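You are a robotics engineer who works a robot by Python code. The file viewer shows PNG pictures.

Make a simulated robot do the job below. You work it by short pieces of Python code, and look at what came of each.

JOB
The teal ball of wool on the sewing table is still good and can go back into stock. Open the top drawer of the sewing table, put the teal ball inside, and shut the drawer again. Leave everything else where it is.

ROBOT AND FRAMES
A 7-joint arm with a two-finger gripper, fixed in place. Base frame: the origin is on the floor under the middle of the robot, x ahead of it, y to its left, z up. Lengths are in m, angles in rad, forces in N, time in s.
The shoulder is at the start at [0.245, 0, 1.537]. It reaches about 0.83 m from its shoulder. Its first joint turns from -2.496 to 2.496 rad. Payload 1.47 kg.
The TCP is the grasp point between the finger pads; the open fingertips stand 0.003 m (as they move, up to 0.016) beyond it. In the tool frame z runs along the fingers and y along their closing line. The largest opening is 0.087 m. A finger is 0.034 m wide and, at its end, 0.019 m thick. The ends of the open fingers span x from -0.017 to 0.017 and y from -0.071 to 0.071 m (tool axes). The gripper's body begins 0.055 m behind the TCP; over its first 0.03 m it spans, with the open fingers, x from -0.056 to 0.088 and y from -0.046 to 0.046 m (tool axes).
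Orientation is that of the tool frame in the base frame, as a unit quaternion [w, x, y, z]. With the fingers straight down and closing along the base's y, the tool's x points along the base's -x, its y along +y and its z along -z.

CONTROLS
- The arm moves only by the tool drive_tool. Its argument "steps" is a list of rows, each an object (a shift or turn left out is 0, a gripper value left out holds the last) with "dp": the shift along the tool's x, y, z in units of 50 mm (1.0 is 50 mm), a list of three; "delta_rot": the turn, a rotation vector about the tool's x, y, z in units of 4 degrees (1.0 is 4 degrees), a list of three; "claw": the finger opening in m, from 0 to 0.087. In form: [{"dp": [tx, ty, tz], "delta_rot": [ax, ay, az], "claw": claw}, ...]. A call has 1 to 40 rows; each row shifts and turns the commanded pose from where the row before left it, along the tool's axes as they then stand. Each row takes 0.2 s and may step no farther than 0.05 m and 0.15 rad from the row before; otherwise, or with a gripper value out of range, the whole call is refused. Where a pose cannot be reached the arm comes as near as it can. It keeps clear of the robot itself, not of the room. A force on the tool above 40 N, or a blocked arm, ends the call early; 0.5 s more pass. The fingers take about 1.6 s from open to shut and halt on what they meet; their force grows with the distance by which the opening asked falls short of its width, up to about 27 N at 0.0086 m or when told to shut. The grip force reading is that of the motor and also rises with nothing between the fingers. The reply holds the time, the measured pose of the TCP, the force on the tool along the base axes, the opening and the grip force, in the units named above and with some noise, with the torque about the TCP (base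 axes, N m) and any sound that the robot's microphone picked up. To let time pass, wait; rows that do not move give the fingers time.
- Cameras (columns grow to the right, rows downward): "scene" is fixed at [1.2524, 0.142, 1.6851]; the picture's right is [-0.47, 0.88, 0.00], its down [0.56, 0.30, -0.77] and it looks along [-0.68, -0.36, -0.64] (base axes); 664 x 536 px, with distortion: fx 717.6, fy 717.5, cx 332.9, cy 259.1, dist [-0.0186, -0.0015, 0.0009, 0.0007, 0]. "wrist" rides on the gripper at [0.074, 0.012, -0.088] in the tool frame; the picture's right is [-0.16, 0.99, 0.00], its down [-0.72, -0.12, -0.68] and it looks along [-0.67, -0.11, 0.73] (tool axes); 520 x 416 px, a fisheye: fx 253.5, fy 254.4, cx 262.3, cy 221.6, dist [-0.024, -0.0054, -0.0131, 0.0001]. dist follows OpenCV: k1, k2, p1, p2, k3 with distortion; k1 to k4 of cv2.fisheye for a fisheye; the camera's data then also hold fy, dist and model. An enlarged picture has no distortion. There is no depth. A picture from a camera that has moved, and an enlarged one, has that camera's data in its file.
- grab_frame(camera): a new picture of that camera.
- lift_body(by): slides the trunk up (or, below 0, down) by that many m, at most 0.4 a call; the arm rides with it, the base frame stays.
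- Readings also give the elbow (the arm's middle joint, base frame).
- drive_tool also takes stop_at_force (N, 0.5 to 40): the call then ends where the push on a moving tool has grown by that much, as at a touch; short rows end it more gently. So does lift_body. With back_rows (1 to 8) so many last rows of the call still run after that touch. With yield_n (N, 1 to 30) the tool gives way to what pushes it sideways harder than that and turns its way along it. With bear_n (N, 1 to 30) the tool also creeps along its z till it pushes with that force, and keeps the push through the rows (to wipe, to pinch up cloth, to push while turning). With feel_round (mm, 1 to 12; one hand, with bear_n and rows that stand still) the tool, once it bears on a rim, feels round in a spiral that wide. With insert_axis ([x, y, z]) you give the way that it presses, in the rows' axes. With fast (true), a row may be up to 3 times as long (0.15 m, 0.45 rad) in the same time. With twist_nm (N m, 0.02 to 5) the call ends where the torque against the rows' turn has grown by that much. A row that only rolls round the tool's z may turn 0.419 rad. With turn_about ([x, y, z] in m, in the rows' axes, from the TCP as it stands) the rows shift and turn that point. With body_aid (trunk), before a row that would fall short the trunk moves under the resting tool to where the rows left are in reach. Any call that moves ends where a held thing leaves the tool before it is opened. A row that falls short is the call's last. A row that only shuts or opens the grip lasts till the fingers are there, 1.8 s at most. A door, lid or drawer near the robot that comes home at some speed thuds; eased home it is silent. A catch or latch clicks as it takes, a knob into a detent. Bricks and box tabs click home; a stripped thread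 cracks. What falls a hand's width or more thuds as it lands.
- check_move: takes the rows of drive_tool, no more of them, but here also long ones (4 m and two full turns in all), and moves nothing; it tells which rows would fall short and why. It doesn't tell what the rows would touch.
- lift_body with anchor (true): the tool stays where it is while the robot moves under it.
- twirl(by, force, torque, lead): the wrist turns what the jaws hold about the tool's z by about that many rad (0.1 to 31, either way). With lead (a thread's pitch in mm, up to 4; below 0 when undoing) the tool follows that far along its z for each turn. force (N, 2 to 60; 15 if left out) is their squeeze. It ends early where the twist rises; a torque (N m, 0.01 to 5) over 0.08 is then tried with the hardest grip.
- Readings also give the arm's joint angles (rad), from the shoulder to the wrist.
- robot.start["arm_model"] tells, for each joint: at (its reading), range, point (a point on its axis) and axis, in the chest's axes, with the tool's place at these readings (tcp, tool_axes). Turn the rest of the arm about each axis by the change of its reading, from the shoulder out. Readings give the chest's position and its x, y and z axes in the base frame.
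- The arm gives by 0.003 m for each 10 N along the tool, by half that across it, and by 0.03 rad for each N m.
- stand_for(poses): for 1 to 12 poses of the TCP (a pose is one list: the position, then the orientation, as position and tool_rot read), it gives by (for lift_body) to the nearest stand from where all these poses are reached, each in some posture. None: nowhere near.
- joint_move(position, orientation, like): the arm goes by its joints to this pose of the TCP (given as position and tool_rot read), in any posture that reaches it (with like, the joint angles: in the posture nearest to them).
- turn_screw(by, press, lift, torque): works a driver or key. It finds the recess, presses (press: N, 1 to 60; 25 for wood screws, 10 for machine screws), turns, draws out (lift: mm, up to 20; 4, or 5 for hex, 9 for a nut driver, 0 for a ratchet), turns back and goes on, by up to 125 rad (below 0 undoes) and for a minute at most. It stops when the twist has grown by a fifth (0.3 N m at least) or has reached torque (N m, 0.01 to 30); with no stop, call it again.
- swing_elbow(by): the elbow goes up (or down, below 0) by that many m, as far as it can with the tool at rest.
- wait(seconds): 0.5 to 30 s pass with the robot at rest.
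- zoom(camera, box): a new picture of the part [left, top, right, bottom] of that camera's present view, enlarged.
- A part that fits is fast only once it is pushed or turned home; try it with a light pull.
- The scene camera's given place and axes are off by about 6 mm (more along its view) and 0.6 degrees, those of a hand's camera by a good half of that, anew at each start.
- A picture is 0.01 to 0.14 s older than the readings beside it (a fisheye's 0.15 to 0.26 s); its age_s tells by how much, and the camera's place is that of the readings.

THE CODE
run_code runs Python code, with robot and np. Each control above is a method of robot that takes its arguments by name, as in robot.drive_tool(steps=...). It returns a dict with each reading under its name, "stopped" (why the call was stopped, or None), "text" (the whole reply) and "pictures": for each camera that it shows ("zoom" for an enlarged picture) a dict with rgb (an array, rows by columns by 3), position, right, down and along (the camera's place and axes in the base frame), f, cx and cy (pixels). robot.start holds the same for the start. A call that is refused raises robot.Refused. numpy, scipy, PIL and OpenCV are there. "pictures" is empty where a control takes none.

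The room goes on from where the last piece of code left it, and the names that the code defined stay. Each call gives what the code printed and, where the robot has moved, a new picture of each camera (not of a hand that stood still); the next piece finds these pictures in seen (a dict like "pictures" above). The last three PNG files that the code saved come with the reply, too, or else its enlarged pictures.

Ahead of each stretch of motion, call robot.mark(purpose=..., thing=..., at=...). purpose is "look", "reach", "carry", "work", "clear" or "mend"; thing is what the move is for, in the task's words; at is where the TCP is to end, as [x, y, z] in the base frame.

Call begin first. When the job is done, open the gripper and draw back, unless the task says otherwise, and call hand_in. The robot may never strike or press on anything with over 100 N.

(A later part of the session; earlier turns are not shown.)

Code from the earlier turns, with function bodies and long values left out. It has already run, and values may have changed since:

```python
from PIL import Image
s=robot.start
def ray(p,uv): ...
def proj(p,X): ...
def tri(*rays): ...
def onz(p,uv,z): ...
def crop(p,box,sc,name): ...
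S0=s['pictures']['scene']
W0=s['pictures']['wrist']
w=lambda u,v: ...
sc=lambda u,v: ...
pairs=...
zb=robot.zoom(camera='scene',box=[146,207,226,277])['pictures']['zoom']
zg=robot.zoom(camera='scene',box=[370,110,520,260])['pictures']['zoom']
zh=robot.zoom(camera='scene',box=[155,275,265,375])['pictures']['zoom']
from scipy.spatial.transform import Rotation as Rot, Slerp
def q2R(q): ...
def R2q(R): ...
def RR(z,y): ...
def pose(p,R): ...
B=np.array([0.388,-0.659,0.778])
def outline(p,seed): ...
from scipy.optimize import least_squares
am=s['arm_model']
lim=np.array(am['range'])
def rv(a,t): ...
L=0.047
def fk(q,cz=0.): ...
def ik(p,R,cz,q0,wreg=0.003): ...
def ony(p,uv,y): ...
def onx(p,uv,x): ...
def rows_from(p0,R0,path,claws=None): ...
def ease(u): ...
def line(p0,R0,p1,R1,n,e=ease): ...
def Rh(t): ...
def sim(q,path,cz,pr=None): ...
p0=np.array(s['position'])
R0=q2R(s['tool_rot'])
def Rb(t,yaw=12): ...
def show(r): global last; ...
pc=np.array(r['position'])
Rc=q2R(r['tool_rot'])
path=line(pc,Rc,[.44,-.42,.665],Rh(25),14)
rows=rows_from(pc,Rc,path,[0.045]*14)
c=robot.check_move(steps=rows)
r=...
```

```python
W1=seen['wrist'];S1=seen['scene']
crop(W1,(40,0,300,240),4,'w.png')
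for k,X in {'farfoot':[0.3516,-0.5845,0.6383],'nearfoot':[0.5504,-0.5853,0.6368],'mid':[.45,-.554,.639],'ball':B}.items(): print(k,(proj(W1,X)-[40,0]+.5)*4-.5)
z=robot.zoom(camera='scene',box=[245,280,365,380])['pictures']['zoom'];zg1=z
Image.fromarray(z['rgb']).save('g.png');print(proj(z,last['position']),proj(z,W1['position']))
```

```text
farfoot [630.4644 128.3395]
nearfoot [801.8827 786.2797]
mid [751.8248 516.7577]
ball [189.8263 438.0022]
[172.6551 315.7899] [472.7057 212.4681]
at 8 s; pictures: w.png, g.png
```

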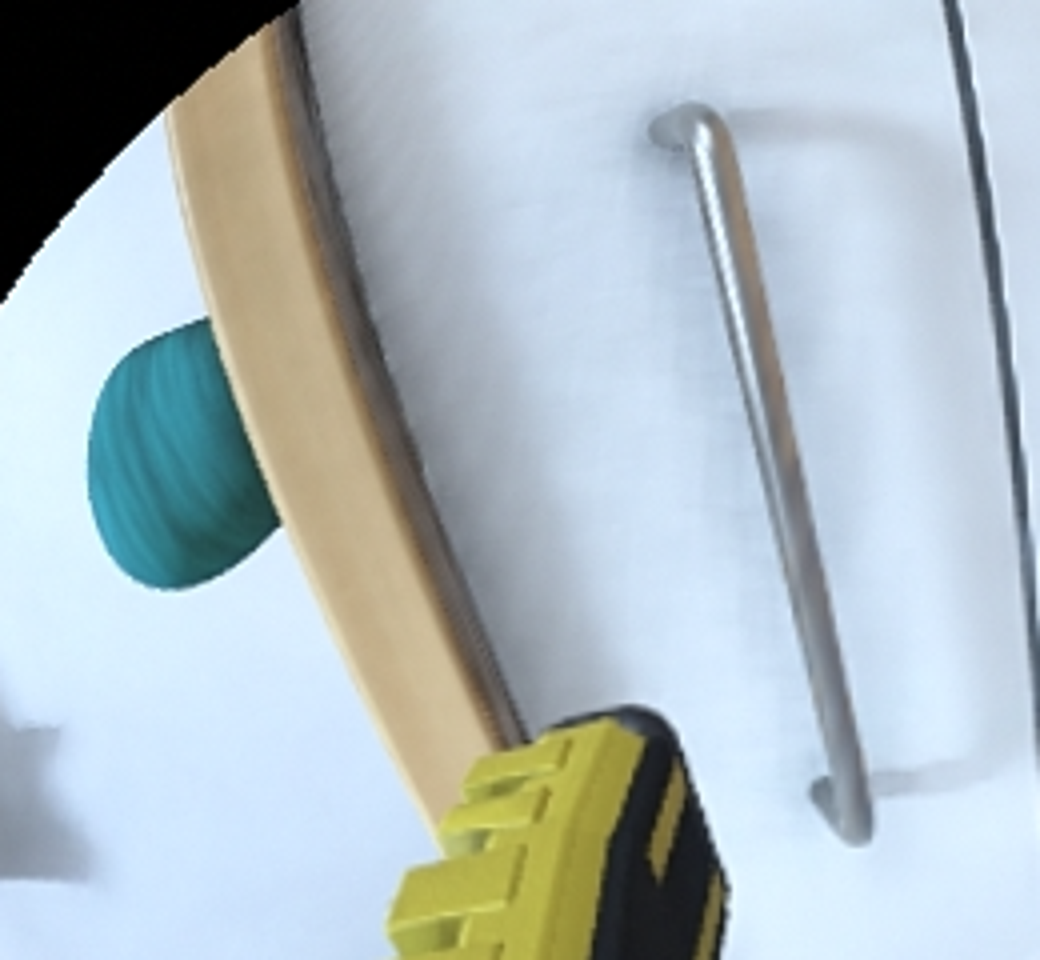

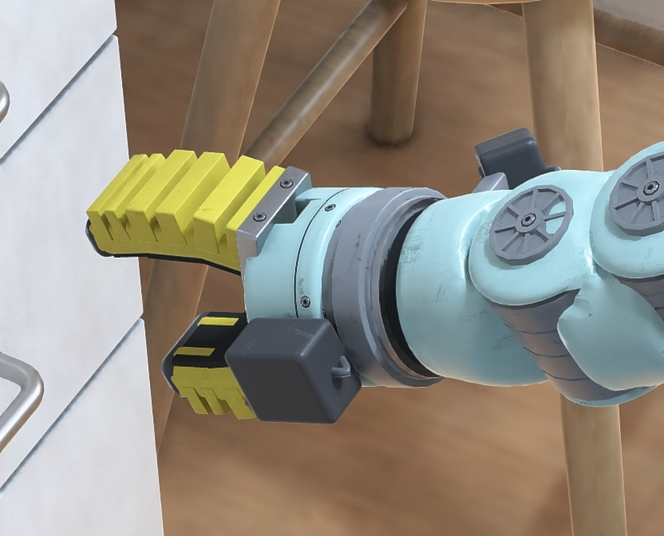

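```python
w1=lambda u,v:((u+.5)/4-.5+40,(v+.5)/4-.5)
obs=[] # (name,cam kind,pic,uv,sigma px)
for k,(a,b) in pairs.items():
    sg=2.0 if k in('ball','cloth c2') or 'cor' in k else .6
    obs+= [(k,'s',S0,a,sg),(k,'w',W0,b,sg)]
obs+=[('h1 far foot','w',W1,w1(668,130),.8),('h1 near foot','w',W1,w1(824,794),.8),('h1 far cor','w',W1,w1(705,124),2),('h1 near cor','w',W1,w1(855,828),2),
('h2 far foot','w',W1,(346,21),1.2),('h3 far foot','w',W1,(439,40),1.2),('h3 near foot','w',W1,(435,128),1.2),
('h1 far foot','s',zh,(453,96),3),('h1 near foot','s',zh,(147,424),3),('h1 far cor','s',zh,(507,121),5),('h1 near cor','s',zh,(213,446),5)]
def adj(p,e):
    M=np.c_[p['right'],p['down'],p['along']];M2=M@Rot.from_rotvec(e[3:6]).as_matrix()
    d=dict(p);d['position']=p['position']+M@e[:3];d['right'],d['down'],d['along']=M2.T;return d
def bundle(obs):
    names=sorted({o[0] for o in obs})
    X0=np.array([tri(*[ray(o[2],o[3]) for o in obs if o[0]==n])[0] for n in names])
    def f(x):
        X=dict(zip(names,x[12:].reshape(-1,3)))
        r=[x[:6]/np.array([.005,.005,.008,.008,.008,.008]),x[6:12]/np.array([.003,.003,.004,.005,.005,.005])]
        for n,k,p,uv,sg in obs: r.append((proj(adj(p,x[:6] if k=='s' else x[6:12]),X[n])-uv)/sg)
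        for h in ('h1','h2','h3'): r.append([(X[h+' far foot'][2]-X[h+' near foot'][2])/.0007])
        for e in (' far foot',' near foot'):
            for h in('h2','h3'): r.append((X['h1'+e][:2]-X[h+e][:2])/.001)
        return np.concatenate(r)
    r=least_squares(f,np.r_[np.zeros(12),X0.ravel()],loss='soft_l1',x_scale=.01)
    print('cost',r.cost,'es',r.x[:6],'ew',r.x[6:12])
    return r.x[:6],r.x[6:12],dict(zip(names,r.x[12:].reshape(-1,3)))
es,ew,X=bundle(obs)
for k,v in X.items(): print(k,v)
print(proj(adj(zg1,es),last['position']))
for uv in [(485,165),(370,290),(250,420)]: print(onz(adj(zh,es),uv,X['h1 far foot'][2]))
```

```text
cost 3.7065856646308073 es [ 0.0001  0.0003 -0.0007 -0.008  -0.0005  0.0073] ew [-0.0004 -0.0014  0.0029  0.0003  0.0028 -0.0048]
ball [ 0.3922 -0.6587  0.7731]
bot far [ 0.2349 -0.5856  0.0372]
cloth c [ 0.5493 -0.648   0.7434]
cloth c2 [ 0.5606 -0.7727  0.7456]
gap1 far [ 0.2336 -0.5876  0.5497]
gap2 far [ 0.2347 -0.5849  0.373 ]
h1 far cor [ 0.3575 -0.5594  0.6285]
h1 far foot [ 0.3558 -0.5863  0.6296]
h1 near cor [ 0.5523 -0.5592  0.6292]
h1 near foot [ 0.556  -0.5864  0.6297]
h2 far foot [ 0.3557 -0.5863  0.4591]
h2 near foot [ 0.5559 -0.5866  0.4591]
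h3 far foot [ 0.3558 -0.5862  0.1996]
h3 near foot [ 0.556  -0.5862  0.1996]
spool top [ 0.5915 -0.6554  0.7877]
[177.8058 285.7568]
[ 0.3837 -0.5524  0.6296]
[ 0.4613 -0.5532  0.6296]
[ 0.5367 -0.554   0.6296]
at 8 s; pictures: none, as the robot has not moved
```

```python
robot.mark(purpose='reach',thing='handle of the top drawer',at=[0.455,-0.555,0.630])
r=show(robot.lift_body(by=-0.2,anchor=True))
def cur(): return np.array(last['position']),q2R(last['tool_rot'])
def bez(P,Ra,Rb_,n,e=ease,re=lambda u:u):
    from math import comb
    P=[np.array(a,float) for a in P];m=len(P)-1;v=Rot.from_matrix(Ra.T@Rb_).as_rotvec();out=[]
    for i in range(1,n+1):
        u=e(i/n);out.append((sum(comb(m,k)*u**k*(1-u)**(m-k)*P[k] for k in range(m+1)),Ra@Rot.from_rotvec(v*re(u)).as_matrix()))
    return out
pc,Rc=cur()
path=bez([pc,[.455,-.49,.64],[.455,-.555,.630]],Rc,Rh(12),11)
rows=rows_from(pc,Rc,path)
c=robot.check_move(steps=rows);print(c['text'])
if r['stopped'] is None and 'every row' in c['text']:
    r=show(robot.drive_tool(steps=rows))
    zg2=robot.zoom(camera='scene',box=[165,275,285,375])['pictures']['zoom']
```

```text
t: 11.6
position: [0.4402, -0.4214, 0.6658]
tool_rot: [0.0, -0.001, 0.844, -0.536]
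contact_force: [-0.1, -0.7, 0.8]
moment: [0.0, 0.0, -0.02]
grip_width: 0.0464
finger_force: 3.8
joint angles: [0.668, 0.056, 0.265, 0.504, -0.363, -0.492, -0.663]
elbow: [0.3167, -0.149, 0.6872]
trunk travel left (down, up): [-0.327, 0.913]
chest position: [0.0008, 0.0003, 0.9527]
chest axes: [[1.0, 0.0, 0.0], [0.0, 1.0, 0.0], [0.0, 0.0, 1.0]]
every row is in reach
t: 14.3
position: [0.454, -0.5536, 0.6292]
tool_rot: [-0.001, -0.003, 0.776, -0.63]
contact_force: [-1.0, -0.3, -0.7]
moment: [-0.03, -0.03, 0.04]
grip_width: 0.0464
finger_force: 4.1
joint angles: [0.559, 0.239, 0.269, 0.141, -1.089, -0.18, 0.031]
elbow: [0.3813, -0.2094, 0.7049]
joints allow a turn about the tool's z of: [2.967, -4.189]
trunk travel left (down, up): [-0.327, 0.913]
chest position: [0.0008, 0.0003, 0.9527]
chest axes: [[1.0, 0.0, 0.0], [0.0, 1.0, 0.0], [0.0, 0.0, 1.0]]
at 14 s; pictures: scene, wrist, 032_zoom.png
```

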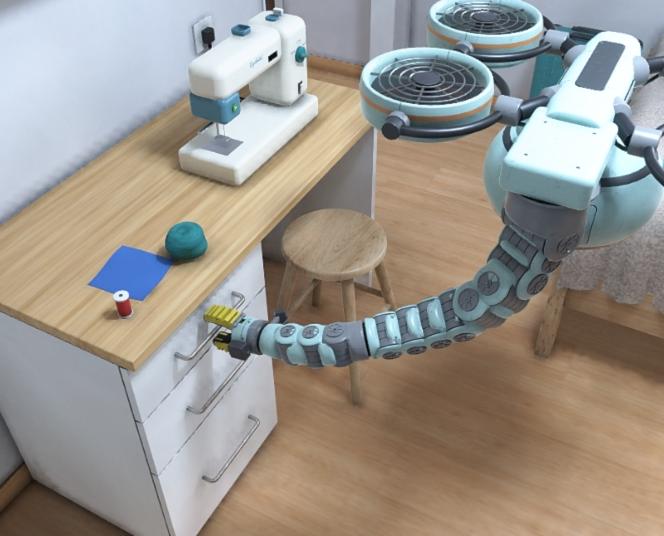

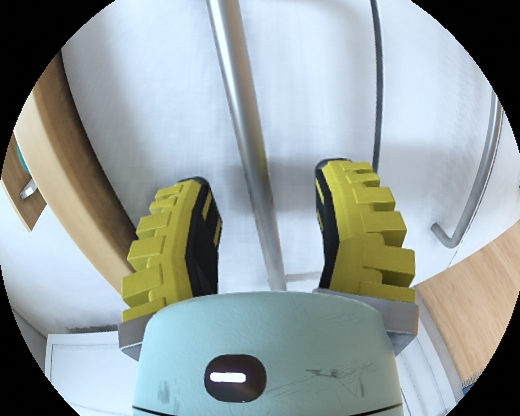

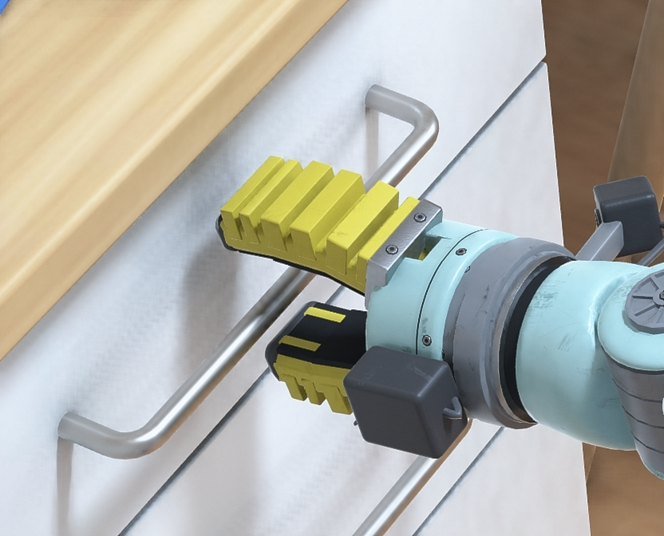

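```python
W2=seen['wrist']
print(proj(adj(W2,ew),last['position']),proj(adj(zg2,es),last['position']))
for uv in [(224,5),(246,130),(262,212),(275,275)]: print(ony(adj(W2,ew),uv,-.553))
robot.mark(purpose='reach',thing='handle of the top drawer',at=[0.455,-0.555,0.630])
r=show(robot.drive_tool(steps=[{'claw':0.0}]))
pc,Rc=cur()
print(robot.check_move(steps=rows_from(pc,Rc,line(pc,Rc,pc+[0,.32,0],Rc,20)))['text'])
```

```text
[266.3722 209.0112] [299.6379 278.2057]
[ 0.3709 -0.553   0.6303]
[ 0.4164 -0.553   0.6312]
[ 0.4545 -0.553   0.6314]
[ 0.5021 -0.553   0.6311]
t: 15.7
position: [0.4539, -0.5561, 0.6289]
tool_rot: [-0.001, -0.003, 0.776, -0.63]
contact_force: [0.9, -2.9, -0.3]
mean force: [0.06, -0.67, -0.14]
moment: [0.03, -0.06, -0.02]
grip_width: 0.0054
finger_force: 27.1
joint angles: [0.56, 0.241, 0.269, 0.14, -1.091, -0.18, 0.033]
elbow: [0.3829, -0.209, 0.7046]
joints allow a turn about the tool's z of: [2.967, -4.189]
trunk travel left (down, up): [-0.327, 0.913]
chest position: [0.0009, -0.0002, 0.9527]
chest axes: [[1.0, 0.0, 0.0001], [0.0, 1.0, -0.0005], [-0.0001, 0.0005, 1.0]]
every row is in reach
at 16 s; pictures: scene, wrist
```

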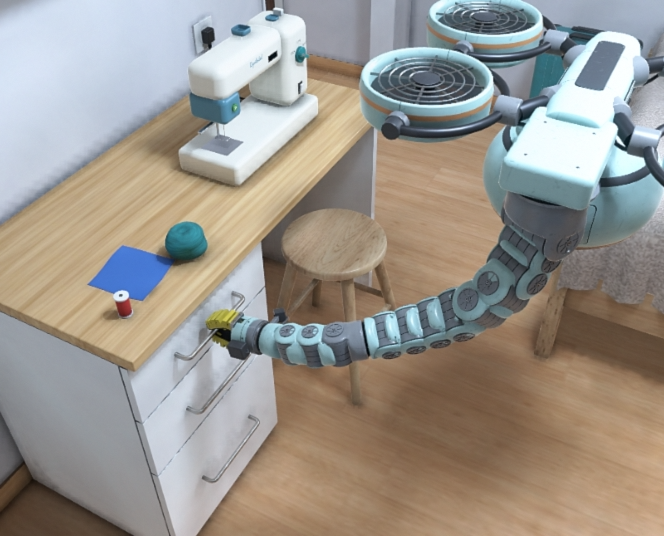

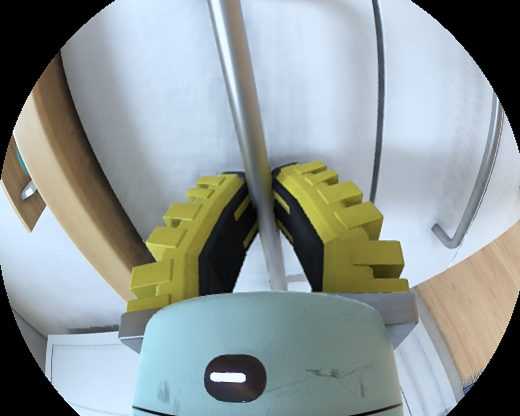

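```python
pc,Rc=cur();pc=np.array([.454,-.555,.629]);Hgrip=pc.copy();Rgrip=Rc.copy()
tgt=pc+[0,.27,0]
robot.mark(purpose='work',thing='top drawer',at=tgt.tolist())
r=show(robot.drive_tool(steps=rows_from(pc,Rc,line(pc,Rc,tgt,Rc,28)),yield_n=8))
zd=robot.zoom(camera='scene',box=[110,215,410,475])['pictures']['zoom']
```

```text
t: 21.6
position: [0.4555, -0.2874, 0.6279]
tool_rot: [0.0, -0.001, 0.776, -0.631]
contact_force: [-1.1, -3.0, -0.2]
moment: [0.0, -0.02, 0.04]
grip_width: 0.0001
finger_force: 22.2
joint angles: [0.075, -0.072, 0.197, 0.511, -0.998, -0.572, -0.202]
elbow: [0.2984, -0.0595, 0.6417]
joints allow a turn about the tool's z of: [3.316, -2.967]
trunk travel left (down, up): [-0.327, 0.913]
chest position: [0.0001, -0.0013, 0.9523]
chest axes: [[1.0, 0.0, 0.0], [0.0, 1.0, -0.0008], [0.0, 0.0008, 1.0]]
at 22 s; pictures: scene, wrist, 038_zoom.png
```

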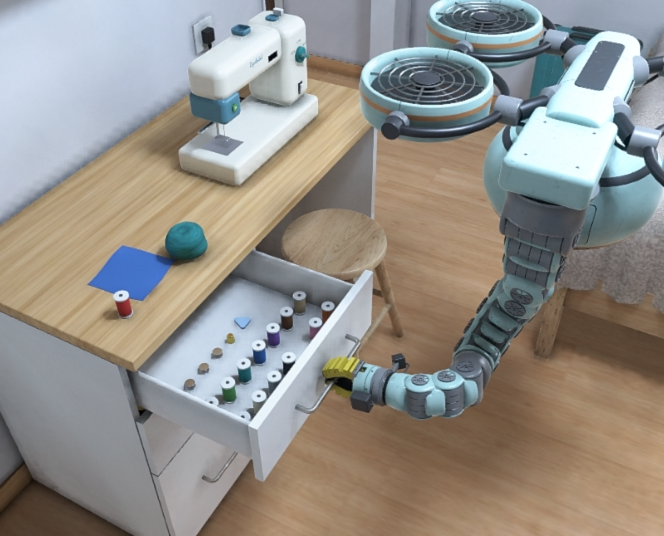

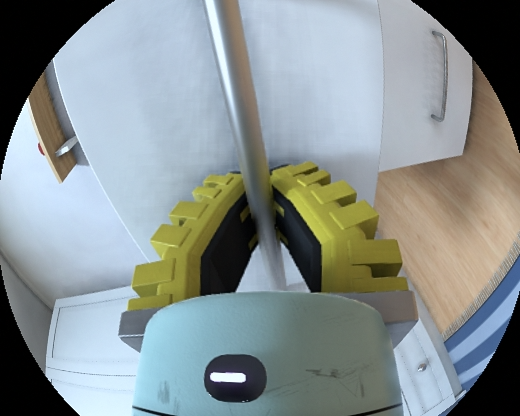

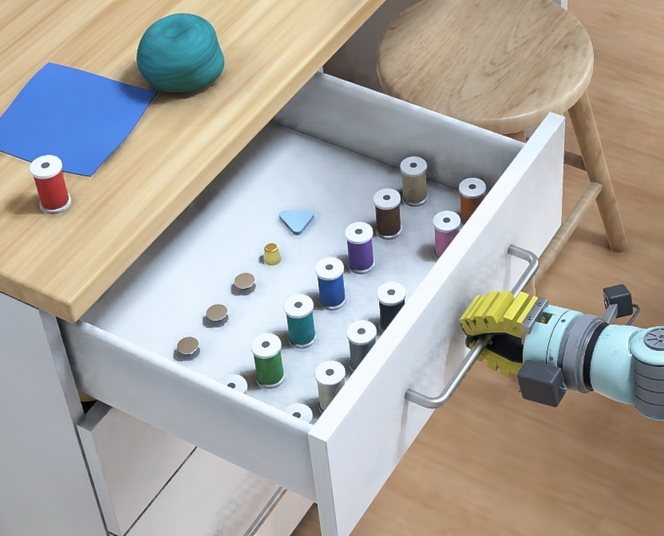

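```python
Zd=adj(zd,es)
f1=onz(Zd,(512,249),.63);f2=onz(Zd,(409,396),.63);print('feet',f1,f2)
yf=(f1[1]+f2[1])/2
print('front top outer',ony(Zd,(564,116),yf),ony(Zd,(327,441),yf))
zt=ony(Zd,(564,116),yf)[2]
print('front top inner',onz(Zd,(549,112),zt),onz(Zd,(308,434),zt))
yi=onz(Zd,(549,112),zt)[1]
a=ony(Zd,(521,147),yi);b=ony(Zd,(309,432),yi);print('wall top far inner',a,'near outer',b,'near bottom',ony(Zd,(317,502),yi))
print('floor',onx(Zd,(275,122),a[0]),onx(Zd,(395,167),a[0]),'wall top',onx(Zd,(318,73),a[0]))
zf=onx(Zd,(275,122),a[0])[2]
for k,uv,h in [('chalk',(297,220),.005),('chalk a',(279,212),.005),('chalk b',(314,211),.005),('chalk c',(298,233),.005),('thimble',(272,259),0),('bob1',(245,280),.011),('bob2',(217,312),.011),('bob3',(188,346),.011),('sp1',(413,164),.045),('sp2',(387,197),.045),('sp3',(359,231),.045),('sp4',(330,268),.045),('sp5',(299,305),.045),('sp r2',(472,187),.045)]:
    print(k,onz(Zd,uv,zf+h))
print('table edge',onz(Zd,(72,303),.744),onz(Zd,(372,0),.744),onz(Zd,(75,321),.716),onz(Zd,(385,0),.716))
zd2=robot.zoom(camera='scene',box=[190,235,330,350])['pictures']['zoom']
zd3=robot.zoom(camera='scene',box=[110,330,250,445])['pictures']['zoom']
```

```text
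feet [ 0.3552 -0.3086  0.63  ] [ 0.5575 -0.308   0.63  ]
front top outer [ 0.2437 -0.3083  0.717 ] [ 0.6809 -0.3083  0.7124]
front top inner [ 0.2451 -0.3241  0.717 ] [ 0.6849 -0.3232  0.717 ]
wall top far inner [ 0.3071 -0.3241  0.72  ] near outer [ 0.6822 -0.3241  0.7158] near bottom [ 0.684  -0.3241  0.6221]
floor [ 0.3071 -0.6206  0.6308] [ 0.3071 -0.4703  0.6297] wall top [ 0.3071 -0.5569  0.7239]
chalk [ 0.4244 -0.5142  0.6358]
chalk a [ 0.4233 -0.5365  0.6358]
chalk b [ 0.4058 -0.5061  0.6358]
chalk c [ 0.439  -0.5034  0.6358]
thimble [ 0.4764 -0.5094  0.6308]
bob1 [ 0.5191 -0.51    0.6418]
bob2 [ 0.5643 -0.51    0.6418]
bob3 [ 0.6099 -0.5094  0.6418]
sp1 [ 0.3363 -0.4298  0.6758]
sp2 [ 0.3888 -0.4287  0.6758]
sp3 [ 0.4409 -0.4287  0.6758]
sp4 [ 0.4941 -0.4275  0.6758]
sp5 [ 0.5455 -0.4279  0.6758]
sp r2 [ 0.338  -0.3619  0.6758]
table edge [ 0.6805 -0.5608  0.744 ] [ 0.1974 -0.5576  0.744 ] [ 0.6784 -0.5659  0.716 ] [ 0.1594 -0.5658  0.716 ]
at 22 s; pictures: 040_zoom.png, 041_zoom.png
```

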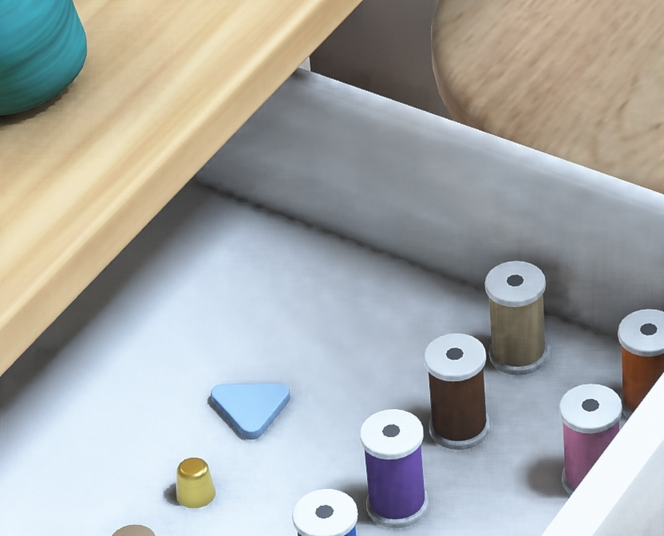

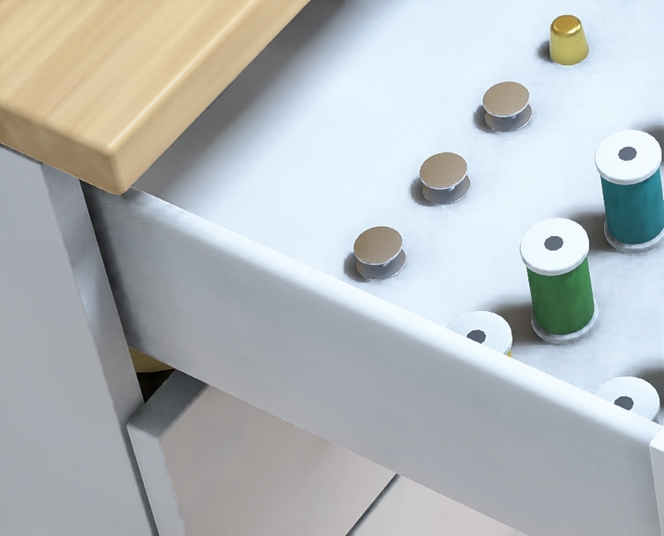

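```python
for z in (.70,.69,.68,.67,.66):
    a=onz(Zd,(420,106),z);b=onz(Zd,(200,383),z);ai=onz(Zd,(418,110),z)
    print(z,a[0],b[0],(a[0]+b[0])/2,'floor',onx(Zd,(395,167),ai[0])[2],'bottom',onx(Zd,(200,447),b[0])[2])
zf=.578
for k,uv,h in [('chalk a',(279,212),.005),('chalk b',(314,211),.005),('chalk c',(298,233),.005),('thimble',(272,259),0),('bob1',(245,280),.011),('sp1',(413,164),.048),('sp3',(359,231),.048),('sp r2',(472,187),.048),('rear seen',(275,122),0)]:
    print(k,onz(Zd,uv,zf+h))
print('table back',onz(adj(S0,es),(0,228),.744),onz(adj(S0,es),(188,96),.744))
pc,Rc=cur()
for d in (.1,.13,.16):
    print(d,robot.check_move(steps=rows_from(pc,Rc,line(pc,Rc,pc+[0,d,0],Rc,10,lambda u:u)))['text'])
    sim(np.array(last['joint angles']),line(pc,Rc,pc+[0,d,0],Rc,10),.9525,'q')
for t in (50,55,60,65):
  for cz in (.95,.99,1.02,1.05):
    P=np.array([.43,-.53,.62])
    q,e=ik(P,Rb(t,18),cz,np.array([1.3,.3,0,.1,0,-.3,0]),.001);pts=fk(q,cz)[2]
    print(t,cz,q,round(e,4),np.interp(.21,-pts[:,1],pts[:,2]).round(3))
```

```text
0.7 0.2799659801419476 0.6734111851868663 0.47668858266440695 floor 0.6065532110736562 bottom 0.6015566384694315
0.69 0.27009084474559253 0.6675290005347958 0.46880992264019417 floor 0.5956048492163761 bottom 0.5905575679796831
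0.68 0.26021570934923755 0.6616468158827253 0.46093126261598144 floor 0.5846564873590956 bottom 0.5795584974899348
0.67 0.25034057395288256 0.655764631230655 0.45305260259176877 floor 0.5737081255018155 bottom 0.5685594270001868
0.66 0.24046543855652747 0.6498824465785844 0.44517394256755594 floor 0.5627597636445352 bottom 0.5575603565104383
chalk a [ 0.3815 -0.5707  0.583 ]
chalk b [ 0.3632 -0.5388  0.583 ]
chalk c [ 0.398  -0.5359  0.583 ]
thimble [ 0.4375 -0.5421  0.578 ]
bob1 [ 0.482  -0.5431  0.589 ]
sp1 [ 0.291  -0.4581  0.626 ]
sp3 [ 0.4008 -0.4569  0.626 ]
sp r2 [ 0.2928 -0.3868  0.626 ]
rear seen [ 0.2597 -0.6588  0.578 ]
table back [ 0.5156 -1.0693  0.744 ] [-0.1593 -1.0712  0.744 ]
0.1 every row is in reach
q [-0.3684 -0.0774  0.0683  0.5197 -1.3365 -0.6803 -0.2037] 0.0 elbow [0.2981 0.0007 0.6342] minz 0.634
0.13 every row is in reach
q [-0.4523 -0.0608 -0.0156  0.5073 -1.5088 -0.6807 -0.2088] 0.0 elbow [0.2983 0.0307 0.6334] minz 0.633
0.16 every row is in reach
q [-0.5127 -0.0409 -0.0934  0.4902 -1.6615 -0.6807 -0.1916] 0.0 elbow [0.2978 0.0602 0.636 ] minz 0.636
50 0.95 [ 1.2472  0.2586 -0.0179  0.3085 -0.0432 -0.4374  0.0211] 0.0 0.733
50 0.99 [ 1.2477  0.2532 -0.0163  0.2669 -0.0423 -0.3765  0.0269] 0.0 0.764
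50 1.02 [ 1.2468  0.2569 -0.0141  0.2253 -0.0418 -0.3247  0.0331] 0.0 0.79
50 1.05 [ 1.2429  0.2705 -0.0103  0.1693 -0.0412 -0.2637  0.0419] 0.0 0.822
55 0.95 [ 1.2505  0.2874 -0.019   0.2833 -0.0411 -0.4616  0.0221] 0.0 0.749
55 0.99 [ 1.2502  0.2822 -0.0169  0.2417 -0.0392 -0.401   0.0273] 0.0 0.781
55 1.02 [ 1.2483  0.2868 -0.0142  0.1986 -0.0374 -0.3481  0.0327] 0.0 0.809
55 1.05 [ 1.2432  0.3037 -0.0097  0.1371 -0.035  -0.283   0.0399] 0.0 0.845
60 0.95 [ 1.2543  0.3202 -0.0201  0.2493 -0.038  -0.4782  0.0243] 0.0 0.768
60 0.99 [ 1.2523  0.3165 -0.017   0.2058 -0.035  -0.4166  0.0289] 0.0 0.802
60 1.02 [ 1.2489  0.3243 -0.0135  0.1577 -0.0319 -0.3602  0.0335] 0.0 0.833
60 1.05 [ 1.2399  0.3532 -0.0068  0.0765 -0.0268 -0.2808  0.0393] 0.0 0.878
65 0.95 [ 1.2575  0.3591 -0.0205  0.2029 -0.0328 -0.4844  0.0276] 0.0 0.79
65 0.99 [ 1.2527  0.36   -0.0158  0.1527 -0.0283 -0.4184  0.0313] 0.0 0.828
65 1.02 [ 1.2444  0.3795 -0.0094  0.0858 -0.0225 -0.3486  0.0344] 0.0 0.867
65 1.05 [ 1.2311  0.4146 -0.0004 -0.0068 -0.0162 -0.2574  0.0353] 0.0059 0.918
at 22 s; pictures: scene, wrist
```

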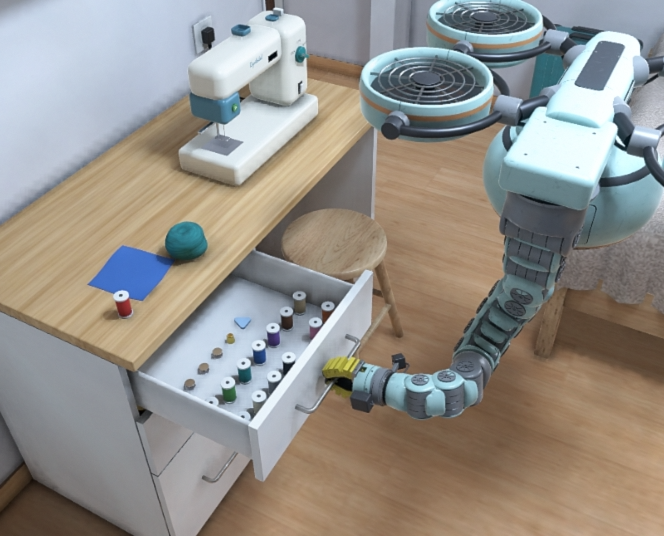

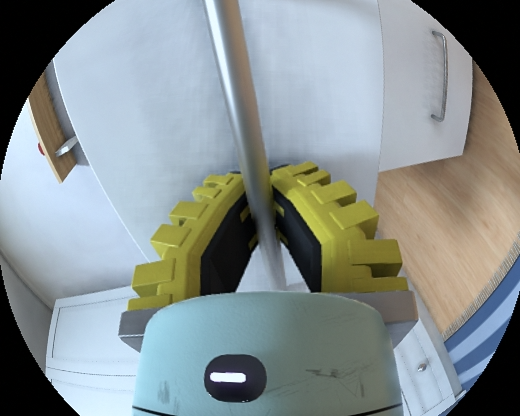

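```python
pc,Rc=cur();tgt=pc+[0,.10,0]
robot.mark(purpose='work',thing='top drawer',at=tgt.tolist())
r=show(robot.drive_tool(steps=rows_from(pc,Rc,line(pc,Rc,tgt,Rc,20,lambda u:u)),yield_n=8,stop_at_force=10))
zd=robot.zoom(camera='scene',box=[110,215,450,505])['pictures']['zoom']
```

```text
t: 25.6
position: [0.4549, -0.212, 0.6265]
tool_rot: [0.0, 0.0, 0.773, -0.635]
contact_force: [-0.3, -5.3, 0.9]
moment: [-0.01, 0.01, 0.0]
grip_width: 0.0001
finger_force: 21.8
joint angles: [-0.298, -0.086, 0.131, 0.524, -1.203, -0.679, -0.176]
elbow: [0.298, -0.0218, 0.6376]
joints allow a turn about the tool's z of: [3.142, -2.793]
trunk travel left (down, up): [-0.328, 0.912]
chest position: [0.0001, -0.0013, 0.9525]
chest axes: [[1.0, 0.0, -0.0001], [0.0, 1.0, -0.0018], [0.0001, 0.0018, 1.0]]
stopped in row 18: the force on the tool changed by as much as was asked; the commanded pose now lies on the row's line, as far along as the tool got
at 26 s; pictures: scene, wrist, 047_zoom.png
```

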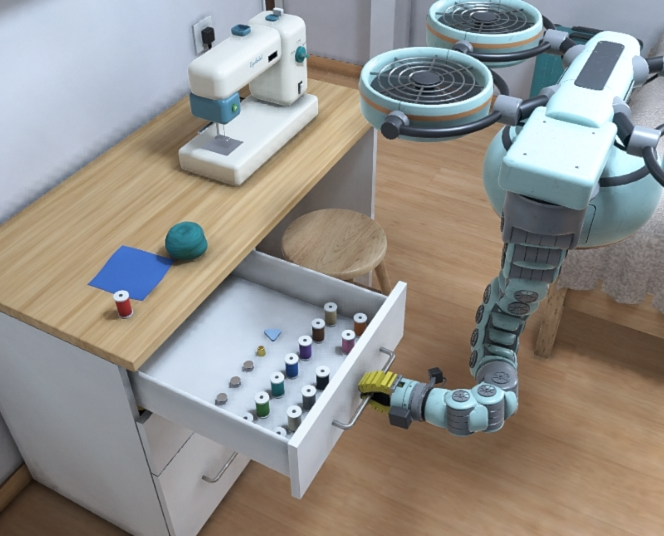

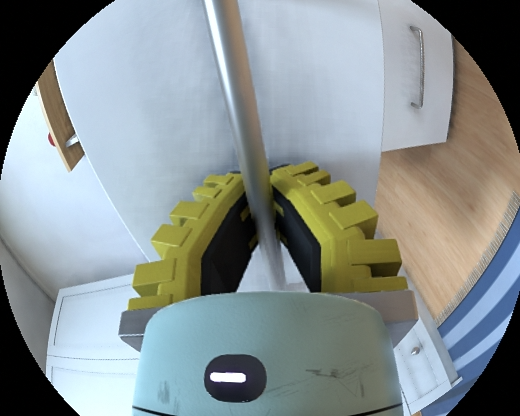

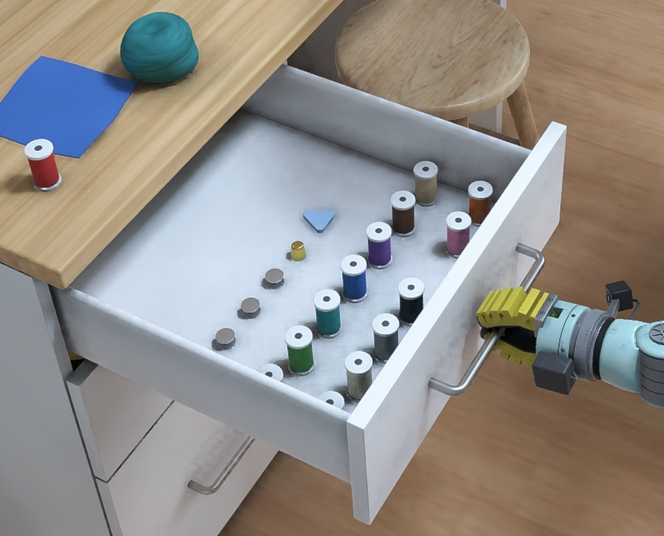

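```python
Zd=adj(zd,es);Zd_open=zd
f1=onz(Zd,(520,248),.63);f2=onz(Zd,(432,383),.63);print('feet',f1,f2)
items0={}
for k,uv,h in [('chalk a',(303,214),.005),('chalk b',(335,212),.005),('thimble',(298,256),0),('bob1',(273,274),.011),('bob2',(249,304),.011),('sp3',(379,230),.048)]:
    items0[k]=onz(Zd,uv,zf+h);print(k,items0[k])
# ellipsoid fit
sil=[]
for p,e in ((W0,ew),(zb,es),(W1,ew)):
    c=outline(p,proj(adj(p,e),[.392,-.659,.79])).astype(float)
    cen=c.mean(0);c+=.5*(c-cen)/np.linalg.norm(c-cen,axis=1)[:,None]
    if p is W1: c=c[(c[:,0]-93)-(c[:,1]-80)*17/50<-4]
    c=c[np.linspace(0,len(c)-1,60).astype(int)]
    sil+=[ray(adj(p,e),x) for x in c]
def fit_ell(sil):
    O=np.array([a for a,b in sil]);D=np.array([b for a,b in sil])
    def f(x):
        M=np.diag(1/x[3:6])@rv([0,0,1],x[6]).T
        o=(O-x[:3])@M.T;d=D@M.T;d/=np.linalg.norm(d,axis=1)[:,None]
        return (np.linalg.norm(np.cross(o,d),axis=1)-1)*.04
    r=least_squares(f,[.392,-.659,.775,.041,.039,.03,0.1],x_scale=[.01]*6+[1]);return r.x,r.fun.std()
print(fit_ell(sil))
# clearance of arm to drawer front/box and table top
def dbox(P,lo,hi):
    d=np.maximum(np.array(lo)-P,P-np.array(hi));return np.linalg.norm(np.maximum(d,0),axis=-1)+np.minimum(d.max(-1),0)
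YF=(f1[1]+f2[1])/2
boxes=[([.235,YF-.018,.55],[.68,YF,.714]),([.245,-.6,.57],[.665,YF,.676]),([.35,YF,.624],[.562,YF+.039,.636]),([-.43,-1.07,.714],[.68,-.56,.744])]
def spheres(q,cz,op=.06):
    p,R,pts=fk(q,cz)
    T=np.array([[0,0,-.09],[.082,.012,-.1],[-.042,0,-.1],[0,op,-.008],[0,-op,-.008],[0,.035,-.04],[0,-.035,-.04]])
    return np.r_[pts[3:14],p+T@R.T],np.r_[[.048]*11,.045,.024,.03,.02,.02,.022,.022]
def clr(q,cz,op=.06,bx=None):
    P,r_=spheres(q,cz,op);return np.min([dbox(P,*b) for b in (bx or boxes)],axis=0)-r_
qn=np.array(last['joint angles'])
for cz in (.9525,.99,1.01):
    for t in (30,33,36):
        for ex in (0,.008):
            print(cz,t,ex,ik(np.array([.392,-.659-ex,.776]),Rb(t,12.5),cz,np.array([1.35,.45,0,.1,0,-.3,0]),.0005))
```

```text
feet [ 0.3561 -0.2315  0.63  ] [ 0.5562 -0.2325  0.63  ]
chalk a [ 0.3844 -0.4921  0.583 ]
chalk b [ 0.3645 -0.461   0.583 ]
thimble [ 0.4384 -0.4652  0.578 ]
bob1 [ 0.4815 -0.4693  0.589 ]
bob2 [ 0.5292 -0.4688  0.589 ]
sp3 [ 0.4002 -0.3807  0.626 ]
(array([ 0.3938, -0.6564,  0.7747,  0.0397,  0.042 ,  0.0385,  6.9877]), np.float64(0.001906100555560314))
0.9525 30 0 (array([ 1.3498,  0.4432,  0.0007,  0.1338, -0.0015, -0.2724,  0.0021]), np.float64(5.812332829890677e-07))
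0.9525 30 0.008 (array([ 1.354 ,  0.4729,  0.0003,  0.0858,  0.0026, -0.2382, -0.0028]), np.float64(1.4277556326566592e-06))
0.9525 33 0 (array([ 1.35  ,  0.4674,  0.0006,  0.1073, -0.0016, -0.2788,  0.002 ]), np.float64(1.875053654689988e-07))
0.9525 33 0.008 (array([ 1.354 ,  0.5086,  0.0003,  0.0405,  0.0025, -0.231 , -0.0029]), np.float64(5.853728995123958e-06))
0.9525 36 0 (array([ 1.3502,  0.5003,  0.0004,  0.0661, -0.0017, -0.2743,  0.0021]), np.float64(2.4972837738259983e-06))
0.9525 36 0.008 (array([ 1.3543,  0.5533,  0.0001, -0.0208,  0.0024, -0.2102, -0.0029]), np.float64(0.0030320971314780868))
0.99 30 0 (array([ 1.3498,  0.432 ,  0.0007,  0.1068, -0.0018, -0.2254,  0.0025]), np.float64(5.03547290783787e-07))
0.99 30 0.008 (array([ 1.3543,  0.4713,  0.0001,  0.044 ,  0.003 , -0.1809, -0.0035]), np.float64(5.31745945561282e-06))
0.99 33 0 (array([ 1.35  ,  0.457 ,  0.0006,  0.0793, -0.0018, -0.2312,  0.0024]), np.float64(1.6542807747529821e-06))
0.99 33 0.008 (array([ 1.3543,  0.5205,  0.0001, -0.0235,  0.0032, -0.1572, -0.0038]), np.float64(0.0012258188612343614))
0.99 36 0 (array([ 1.3505,  0.4962,  0.0002,  0.0282, -0.0022, -0.2197,  0.0027]), np.float64(8.292745632828087e-06))
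0.99 36 0.008 (array([ 1.3543,  0.5267,  0.    , -0.022 ,  0.0027, -0.1812, -0.0033]), np.float64(0.005922937536319984))
1.01 30 0 (array([ 1.3498,  0.4328,  0.0007,  0.0818, -0.0021, -0.1928,  0.0029]), np.float64(1.7193835726687208e-06))
1.01 30 0.008 (array([ 1.3543,  0.4994,  0.0001, -0.0253,  0.0045, -0.1165, -0.0052]), np.float64(0.0005100146010449353))
1.01 33 0 (array([ 1.35  ,  0.461 ,  0.0005,  0.0493, -0.0022, -0.1951,  0.0029]), np.float64(4.411607268349488e-06))
1.01 33 0.008 (array([ 1.3543,  0.5066,  0.0001, -0.0245,  0.0036, -0.1411, -0.0042]), np.float64(0.004239089333746658))
1.01 36 0 (array([ 1.3509,  0.5123, -0.    , -0.0219, -0.003 , -0.1687,  0.0037]), np.float64(0.0012053827173425652))
1.01 36 0.008 (array([ 1.3543,  0.5126,  0.    , -0.0226,  0.0029, -0.1655, -0.0035]), np.float64(0.008571626366659792))
at 26 s; pictures: none, as the robot has not moved
```

```python
def rot(ax,t):
    c,s_=np.cos(t),np.sin(t)
    if ax==0: return np.array([[1,0,0],[0,c,s_],[0,-s_,c]])
    if ax==1: return np.array([[c,0,-s_],[0,1,0],[s_,0,c]])
    return np.array([[c,s_,0],[-s_,c,0],[0,0,1]])
def fk(q,cz=0.):
    p=np.array([.245,0,cz]);R=rot(2,q[0]);pts=[p]
    for M,ls in ((rot(1,q[1]),[L]*3),(rot(0,q[2]),[L]*2),(rot(1,q[3]),[L]*4),(rot(2,q[4]),[.0482]),(rot(1,q[5]),[L,L,.06]),(rot(2,q[6]),[.1224])):
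        for l in ls:
            R=R@M;p=p-R[:,2]*l;pts.append(p)
    return p,R*np.array([-1,1,-1.]),np.array(pts)
print(fk(qn,.9525)[0])
SC=np.array([1,3,2,4,1,3,1.])
def optpath(qa,pb,Rb_,cz,qb0,N=12,m=.035):
    qb,e=ik(pb,Rb_,cz,qb0)
    Q0=np.linspace(qa,qb,N+1)[1:]
    def f(x):
        Q=np.r_[qa[None],x.reshape(-1,7)];F=[fk(q,cz) for q in Q];P=np.array([a[0] for a in F]);Rm=np.array([a[1].ravel() for a in F])
        r=[np.diff(P,axis=0).ravel(),.06*np.diff(Rm,axis=0).ravel(),(.08*np.diff(Q,axis=0)*SC).ravel(),1.5*np.diff(P,2,axis=0).ravel(),30*(P[-1]-pb),5*(Rm[-1]-Rb_.ravel())]
        for i in range(1,N+1):
            r.append(10*np.minimum(clr(Q[i],cz,.035+.025*min(1,i/6))-min(m,.012*i,.012+.012*(N-i)),0))
            r.append(1*np.minimum(np.minimum(Q[i]-lim[:,0],lim[:,1]-Q[i])-.03,0))
        return np.concatenate(r)
    r=least_squares(f,np.clip(Q0,lim[:,0]+.01,lim[:,1]-.01).ravel(),max_nfev=40)
    return np.r_[qa[None],r.x.reshape(-1,7)]
pc,Rc=cur()
Bc=np.array([.394,-.657,.776]);Rg=Rb(31,12.5)
pre=Bc-.085*Rg[:,2]
res={}
for cz in (.9525,.9925):
    qa=sim(qn,line(pc,Rc,pc+[0,.04,.005],Rc,5),.9525)
    Q=optpath(qa,pre,Rg,cz,np.array([1.35,.35,0,.3,0,-.4,0]));res[cz]=Q
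    print(cz)
    for q in Q:
        p,R,_=fk(q,cz);print(p,R[:,2].round(2),R[:,0].round(2),q.round(2),clr(q,cz).min().round(3),clr(q,cz).argmin())
```

```text
[ 0.4551 -0.2087  0.627 ]
0.9525
[ 0.4549 -0.172   0.6315] [ 0.   -0.98 -0.19] [-1. -0. -0.] [-0.42 -0.07  0.02  0.51 -1.44 -0.68 -0.22] 0.036 15
[ 0.4623 -0.1782  0.6751] [-0.04 -0.96 -0.27] [-0.97  0.1  -0.22] [-0.31 -0.03 -0.04  0.56 -1.57 -0.65 -0.27] 0.018 14
[ 0.468  -0.1864  0.7172] [-0.07 -0.93 -0.37] [-0.87  0.24 -0.42] [-0.23  0.03 -0.07  0.59 -1.64 -0.65 -0.33] 0.027 14
[ 0.4709 -0.2009  0.7552] [-0.06 -0.88 -0.48] [-0.72  0.37 -0.59] [-0.14  0.1  -0.1   0.62 -1.67 -0.65 -0.39] 0.037 14
[ 0.4698 -0.2295  0.7846] [-0.06 -0.84 -0.53] [-0.53  0.48 -0.7 ] [ 0.01  0.16 -0.11  0.62 -1.65 -0.65 -0.38] 0.032 14
[ 0.4645 -0.2688  0.7999] [-0.09 -0.85 -0.53] [-0.46  0.5  -0.73] [ 0.18  0.18 -0.12  0.61 -1.57 -0.64 -0.37] 0.044 14
[ 0.4565 -0.3132  0.8081] [-0.11 -0.84 -0.53] [-0.4   0.53 -0.75] [ 0.37  0.2  -0.13  0.59 -1.44 -0.63 -0.35] 0.069 14
[ 0.4467 -0.3596  0.8128] [-0.12 -0.83 -0.54] [-0.34  0.55 -0.77] [ 0.57  0.23 -0.15  0.57 -1.3  -0.63 -0.32] 0.062 12
[ 0.4354 -0.4065  0.8158] [-0.1  -0.83 -0.55] [-0.29  0.56 -0.78] [ 0.77  0.25 -0.17  0.54 -1.15 -0.61 -0.27] 0.07 12
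[ 0.4229 -0.453   0.8178] [-0.07 -0.82 -0.56] [-0.25  0.56 -0.79] [ 0.98  0.27 -0.2   0.51 -0.97 -0.6  -0.22] 0.051 4
[ 0.4092 -0.4985  0.8191] [-0.01 -0.82 -0.57] [-0.21  0.56 -0.8 ] [ 1.18  0.29 -0.22  0.47 -0.78 -0.58 -0.17] 0.035 4
[ 0.3941 -0.5429  0.8196] [ 0.08 -0.83 -0.55] [-0.17  0.53 -0.83] [ 1.37  0.31 -0.22  0.42 -0.53 -0.54 -0.11] 0.03 4
[ 0.3782 -0.5858  0.8198] [ 0.19 -0.84 -0.52] [-0.11  0.5  -0.86] [ 1.55  0.34 -0.21  0.36 -0.26 -0.47 -0.07] 0.036 3
0.9925
[ 0.4549 -0.172   0.6715] [ 0.   -0.98 -0.19] [-1. -0. -0.] [-0.42 -0.07  0.02  0.51 -1.44 -0.68 -0.22] 0.022 14
[ 0.4582 -0.1891  0.7227] [-0.09 -0.98 -0.2 ] [-0.99  0.06  0.16] [-0.27 -0.03 -0.02  0.54 -1.59 -0.66 -0.63] 0.019 14
[ 0.4598 -0.2072  0.77  ] [-0.2  -0.95 -0.23] [-0.94  0.12  0.32] [-0.15  0.04 -0.03  0.55 -1.67 -0.65 -1.04] 0.029 14
[ 0.4576 -0.2363  0.8075] [-0.31 -0.91 -0.26] [-0.87  0.17  0.47] [-0.01  0.1  -0.02  0.53 -1.69 -0.65 -1.35] 0.031 14
[ 0.4517 -0.2747  0.8221] [-0.37 -0.87 -0.31] [-0.9   0.25  0.37] [ 0.16  0.14 -0.02  0.53 -1.61 -0.65 -1.32] 0.038 14
[ 0.444  -0.3162  0.8259] [-0.41 -0.83 -0.38] [-0.91  0.36  0.2 ] [ 0.34  0.18 -0.05  0.51 -1.54 -0.64 -1.17] 0.05 14
[ 0.4374 -0.3566  0.8299] [-0.42 -0.8  -0.44] [-0.87  0.49 -0.07] [ 0.51  0.22 -0.09  0.48 -1.47 -0.62 -0.91] 0.083 14
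[ 0.4295 -0.3963  0.8339] [-0.39 -0.77 -0.5 ] [-0.73  0.59 -0.35] [ 0.69  0.25 -0.14  0.46 -1.38 -0.61 -0.62] 0.094 14
[ 0.4209 -0.4364  0.8318] [-0.33 -0.76 -0.56] [-0.56  0.63 -0.53] [ 0.88  0.27 -0.19  0.44 -1.25 -0.6  -0.4 ] 0.084 4
[ 0.4134 -0.4769  0.8277] [-0.22 -0.77 -0.6 ] [-0.42  0.63 -0.65] [ 1.07  0.29 -0.23  0.43 -1.07 -0.57 -0.26] 0.074 4
[ 0.4045 -0.5159  0.8248] [-0.09 -0.79 -0.61] [-0.31  0.6  -0.73] [ 1.26  0.29 -0.26  0.41 -0.85 -0.54 -0.17] 0.066 4
[ 0.3929 -0.552   0.8231] [ 0.05 -0.81 -0.58] [-0.22  0.56 -0.8 ] [ 1.44  0.3  -0.27  0.39 -0.6  -0.49 -0.12] 0.059 14
[ 0.3792 -0.5853  0.8223] [ 0.19 -0.84 -0.51] [-0.11  0.5  -0.86] [ 1.6   0.3  -0.26  0.35 -0.32 -0.43 -0.1 ] 0.059 4
at 26 s; pictures: none, as the robot has not moved
```

```python
from scipy.interpolate import CubicSpline, PchipInterpolator
def Rt(t,yaw,roll): return Rb(t,yaw)@rv([0,0,1],np.radians(roll-90)*SG)
SG=1
if np.abs(Rt(12,0,0)-Rh(12)).max()>.01: SG=-1
print(SG,np.abs(Rt(12,0,0)-Rh(12)).max())
def trap(u,a=.25):
    v=1/(1-a)
    return v*u*u/(2*a) if u<a else (1-v*(1-u)**2/(2*a) if u>1-a else v*(u-a/2))
def spl(W,n,wr=.002):
    W=np.array(W,float);d=np.sqrt((np.diff(W[:,:3],axis=0)**2).sum(1)+((wr*np.diff(W[:,3:],axis=0))**2).sum(1));t=np.r_[0,np.cumsum(d)]/d.sum()
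    f=PchipInterpolator(t,W);return [(lambda v:(v[:3],Rt(*v[3:])))(f(trap(i/n))) for i in range(1,n+1)]
def audit(q,path,cz,op=.06,step=1,bx=None):
    for i,(p,R) in enumerate(path):
        q,e=ik(p,R,cz,q);o=op[i] if hasattr(op,'__len__') else op;c=clr(q,cz,o,bx)
        qz=q.copy();qz[2]=0;qz[4]=0;qz[0]=np.arctan2(-p[1],p[0]-.245);qz,e2=ik(p,R,cz,qz)
        if i%step==0 or i==len(path)-1: print(i,p,q.round(2),round(e,4),c.min().round(3),c.argmin(),'arm',c[:11].min().round(3),'low-elbow',clr(qz,cz,o,bx)[:11].min().round(3))
    return q
pc,Rc=cur();pc=np.array([.455,-.2105,.627])
Wp=[[*pc,11.2,0,0],[.457,-.178,.636,12,0,0],[.466,-.170,.68,17,-2,10],[.476,-.178,.74,24,-4,28],[.478,-.215,.80,30,-7,50],[.465,-.30,.825,32,-8,65],[.435,-.42,.83,33,-4,77],[.40,-.53,.824,32,6,87],[.386,-.585,.813,31,12.5,90]]
pathA=spl(Wp,30)
q=sim(qn,line(pc+[0,0,.04],Rc,pc,Rc,4),.9925,'anch')
clawsA=[.046]*10+[.087]*20
q=audit(q,pathA,.9925,[.035]*10+[.06]*20)
```

```text
1 2.220446049250313e-16
anch [-0.3219 -0.0819  0.118   0.4731 -1.1577 -0.6574  0.0095] 0.0 elbow [ 0.2932 -0.0202  0.6662] minz 0.666
0 [ 0.455  -0.2081  0.6271] [-0.33 -0.08  0.11  0.47 -1.16 -0.66  0.01] 0.0 0.005 15 arm 0.058 low-elbow 0.058
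1 [ 0.4552 -0.2008  0.6278] [-0.36 -0.08  0.11  0.47 -1.18 -0.67  0.01] 0.0 0.008 15 arm 0.065 low-elbow 0.065
2 [ 0.4557 -0.1898  0.63  ] [-0.4  -0.08  0.09  0.48 -1.21 -0.68 -0.01] 0.0 0.01 15 arm 0.076 low-elbow 0.076
3 [ 0.4567 -0.1793  0.6347] [-0.41 -0.07  0.06  0.48 -1.28 -0.68 -0.04] 0.0 0.016 14 arm 0.088 low-elbow 0.087
4 [ 0.4588 -0.1745  0.6444] [-0.41 -0.07  0.04  0.49 -1.33 -0.68 -0.09] 0.0 0.016 14 arm 0.094 low-elbow 0.094
5 [ 0.4629 -0.1709  0.6643] [-0.38 -0.05  0.02  0.51 -1.4  -0.68 -0.13] 0.0 0.019 14 arm 0.105 low-elbow 0.104
6 [ 0.4673 -0.1701  0.687 ] [-0.35 -0.03 -0.    0.54 -1.46 -0.68 -0.18] 0.0 0.026 14 arm 0.117 low-elbow 0.117
7 [ 0.472  -0.1724  0.7107] [-0.31 -0.01 -0.02  0.56 -1.5  -0.68 -0.22] 0.0 0.041 14 arm 0.13 low-elbow 0.13
8 [ 0.4755 -0.1767  0.7339] [-0.27  0.02 -0.03  0.57 -1.54 -0.68 -0.24] 0.0 0.053 15 arm 0.133 low-elbow 0.133
9 [ 0.4768 -0.1834  0.7566] [-0.22  0.05 -0.05  0.59 -1.59 -0.68 -0.26] 0.0 0.05 14 arm 0.137 low-elbow 0.137
10 [ 0.4776 -0.1956  0.7794] [-0.16  0.09 -0.05  0.59 -1.61 -0.68 -0.26] 0.0 0.047 14 arm 0.141 low-elbow 0.141
11 [ 0.478  -0.2112  0.7972] [-0.08  0.12 -0.06  0.6  -1.6  -0.68 -0.25] 0.0 0.047 14 arm 0.143 low-elbow 0.143
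12 [ 0.4769 -0.2306  0.8082] [ 0.01  0.14 -0.06  0.6  -1.56 -0.68 -0.23] 0.0 0.051 14 arm 0.141 low-elbow 0.141
13 [ 0.473  -0.2567  0.8171] [ 0.12  0.15 -0.06  0.6  -1.5  -0.67 -0.21] 0.0 0.061 14 arm 0.136 low-elbow 0.136
14 [ 0.4678 -0.2851  0.8232] [ 0.24  0.17 -0.07  0.59 -1.42 -0.66 -0.19] 0.0 0.073 14 arm 0.133 low-elbow 0.133
15 [ 0.4626 -0.312   0.8259] [ 0.35  0.18 -0.08  0.59 -1.34 -0.65 -0.16] 0.0 0.085 12 arm 0.13 low-elbow 0.13
16 [ 0.4566 -0.3389  0.8276] [ 0.47  0.18 -0.09  0.58 -1.25 -0.64 -0.13] 0.0 0.077 12 arm 0.126 low-elbow 0.111
17 [ 0.4498 -0.3662  0.8289] [ 0.59  0.19 -0.1   0.57 -1.15 -0.63 -0.12] 0.0 0.076 12 arm 0.109 low-elbow 0.09
18 [ 0.4424 -0.3935  0.8297] [ 0.71  0.2  -0.12  0.56 -1.05 -0.61 -0.1 ] 0.0 0.078 12 arm 0.093 low-elbow 0.069
19 [ 0.4349 -0.4205  0.83  ] [ 0.82  0.21 -0.13  0.55 -0.95 -0.6  -0.08] 0.0 0.08 5 arm 0.08 low-elbow 0.051
20 [ 0.4268 -0.447   0.8296] [ 0.94  0.22 -0.14  0.53 -0.85 -0.58 -0.06] 0.0 0.068 4 arm 0.068 low-elbow 0.044
21 [ 0.418  -0.4734  0.8284] [ 1.05  0.23 -0.15  0.51 -0.73 -0.56 -0.05] 0.0 0.056 4 arm 0.056 low-elbow 0.038
22 [ 0.4094 -0.4991  0.8266] [ 1.17  0.24 -0.16  0.48 -0.62 -0.54 -0.04] 0.0 0.048 4 arm 0.048 low-elbow 0.035
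23 [ 0.4023 -0.5219  0.8247] [ 1.26  0.25 -0.17  0.46 -0.51 -0.52 -0.03] 0.0 0.044 4 arm 0.044 low-elbow 0.035
24 [ 0.3969 -0.5412  0.8226] [ 1.33  0.26 -0.17  0.43 -0.42 -0.5  -0.03] 0.0 0.043 4 arm 0.043 low-elbow 0.037
25 [ 0.3928 -0.557   0.8197] [ 1.39  0.28 -0.17  0.41 -0.35 -0.48 -0.03] 0.0 0.044 4 arm 0.044 low-elbow 0.04
26 [ 0.3898 -0.5692  0.8169] [ 1.43  0.29 -0.16  0.38 -0.29 -0.46 -0.03] 0.0 0.047 4 arm 0.047 low-elbow 0.043
27 [ 0.3877 -0.578   0.8147] [ 1.46  0.29 -0.16  0.37 -0.25 -0.44 -0.04] 0.0 0.049 4 arm 0.049 low-elbow 0.046
28 [ 0.3864 -0.5832  0.8134] [ 1.48  0.3  -0.16  0.36 -0.22 -0.44 -0.04] 0.0 0.051 4 arm 0.051 low-elbow 0.048
29 [ 0.386 -0.585  0.813] [ 1.48  0.3  -0.16  0.35 -0.21 -0.43 -0.05] 0.0 0.051 4 arm 0.051 low-elbow 0.048
at 26 s; pictures: none, as the robot has not moved
```

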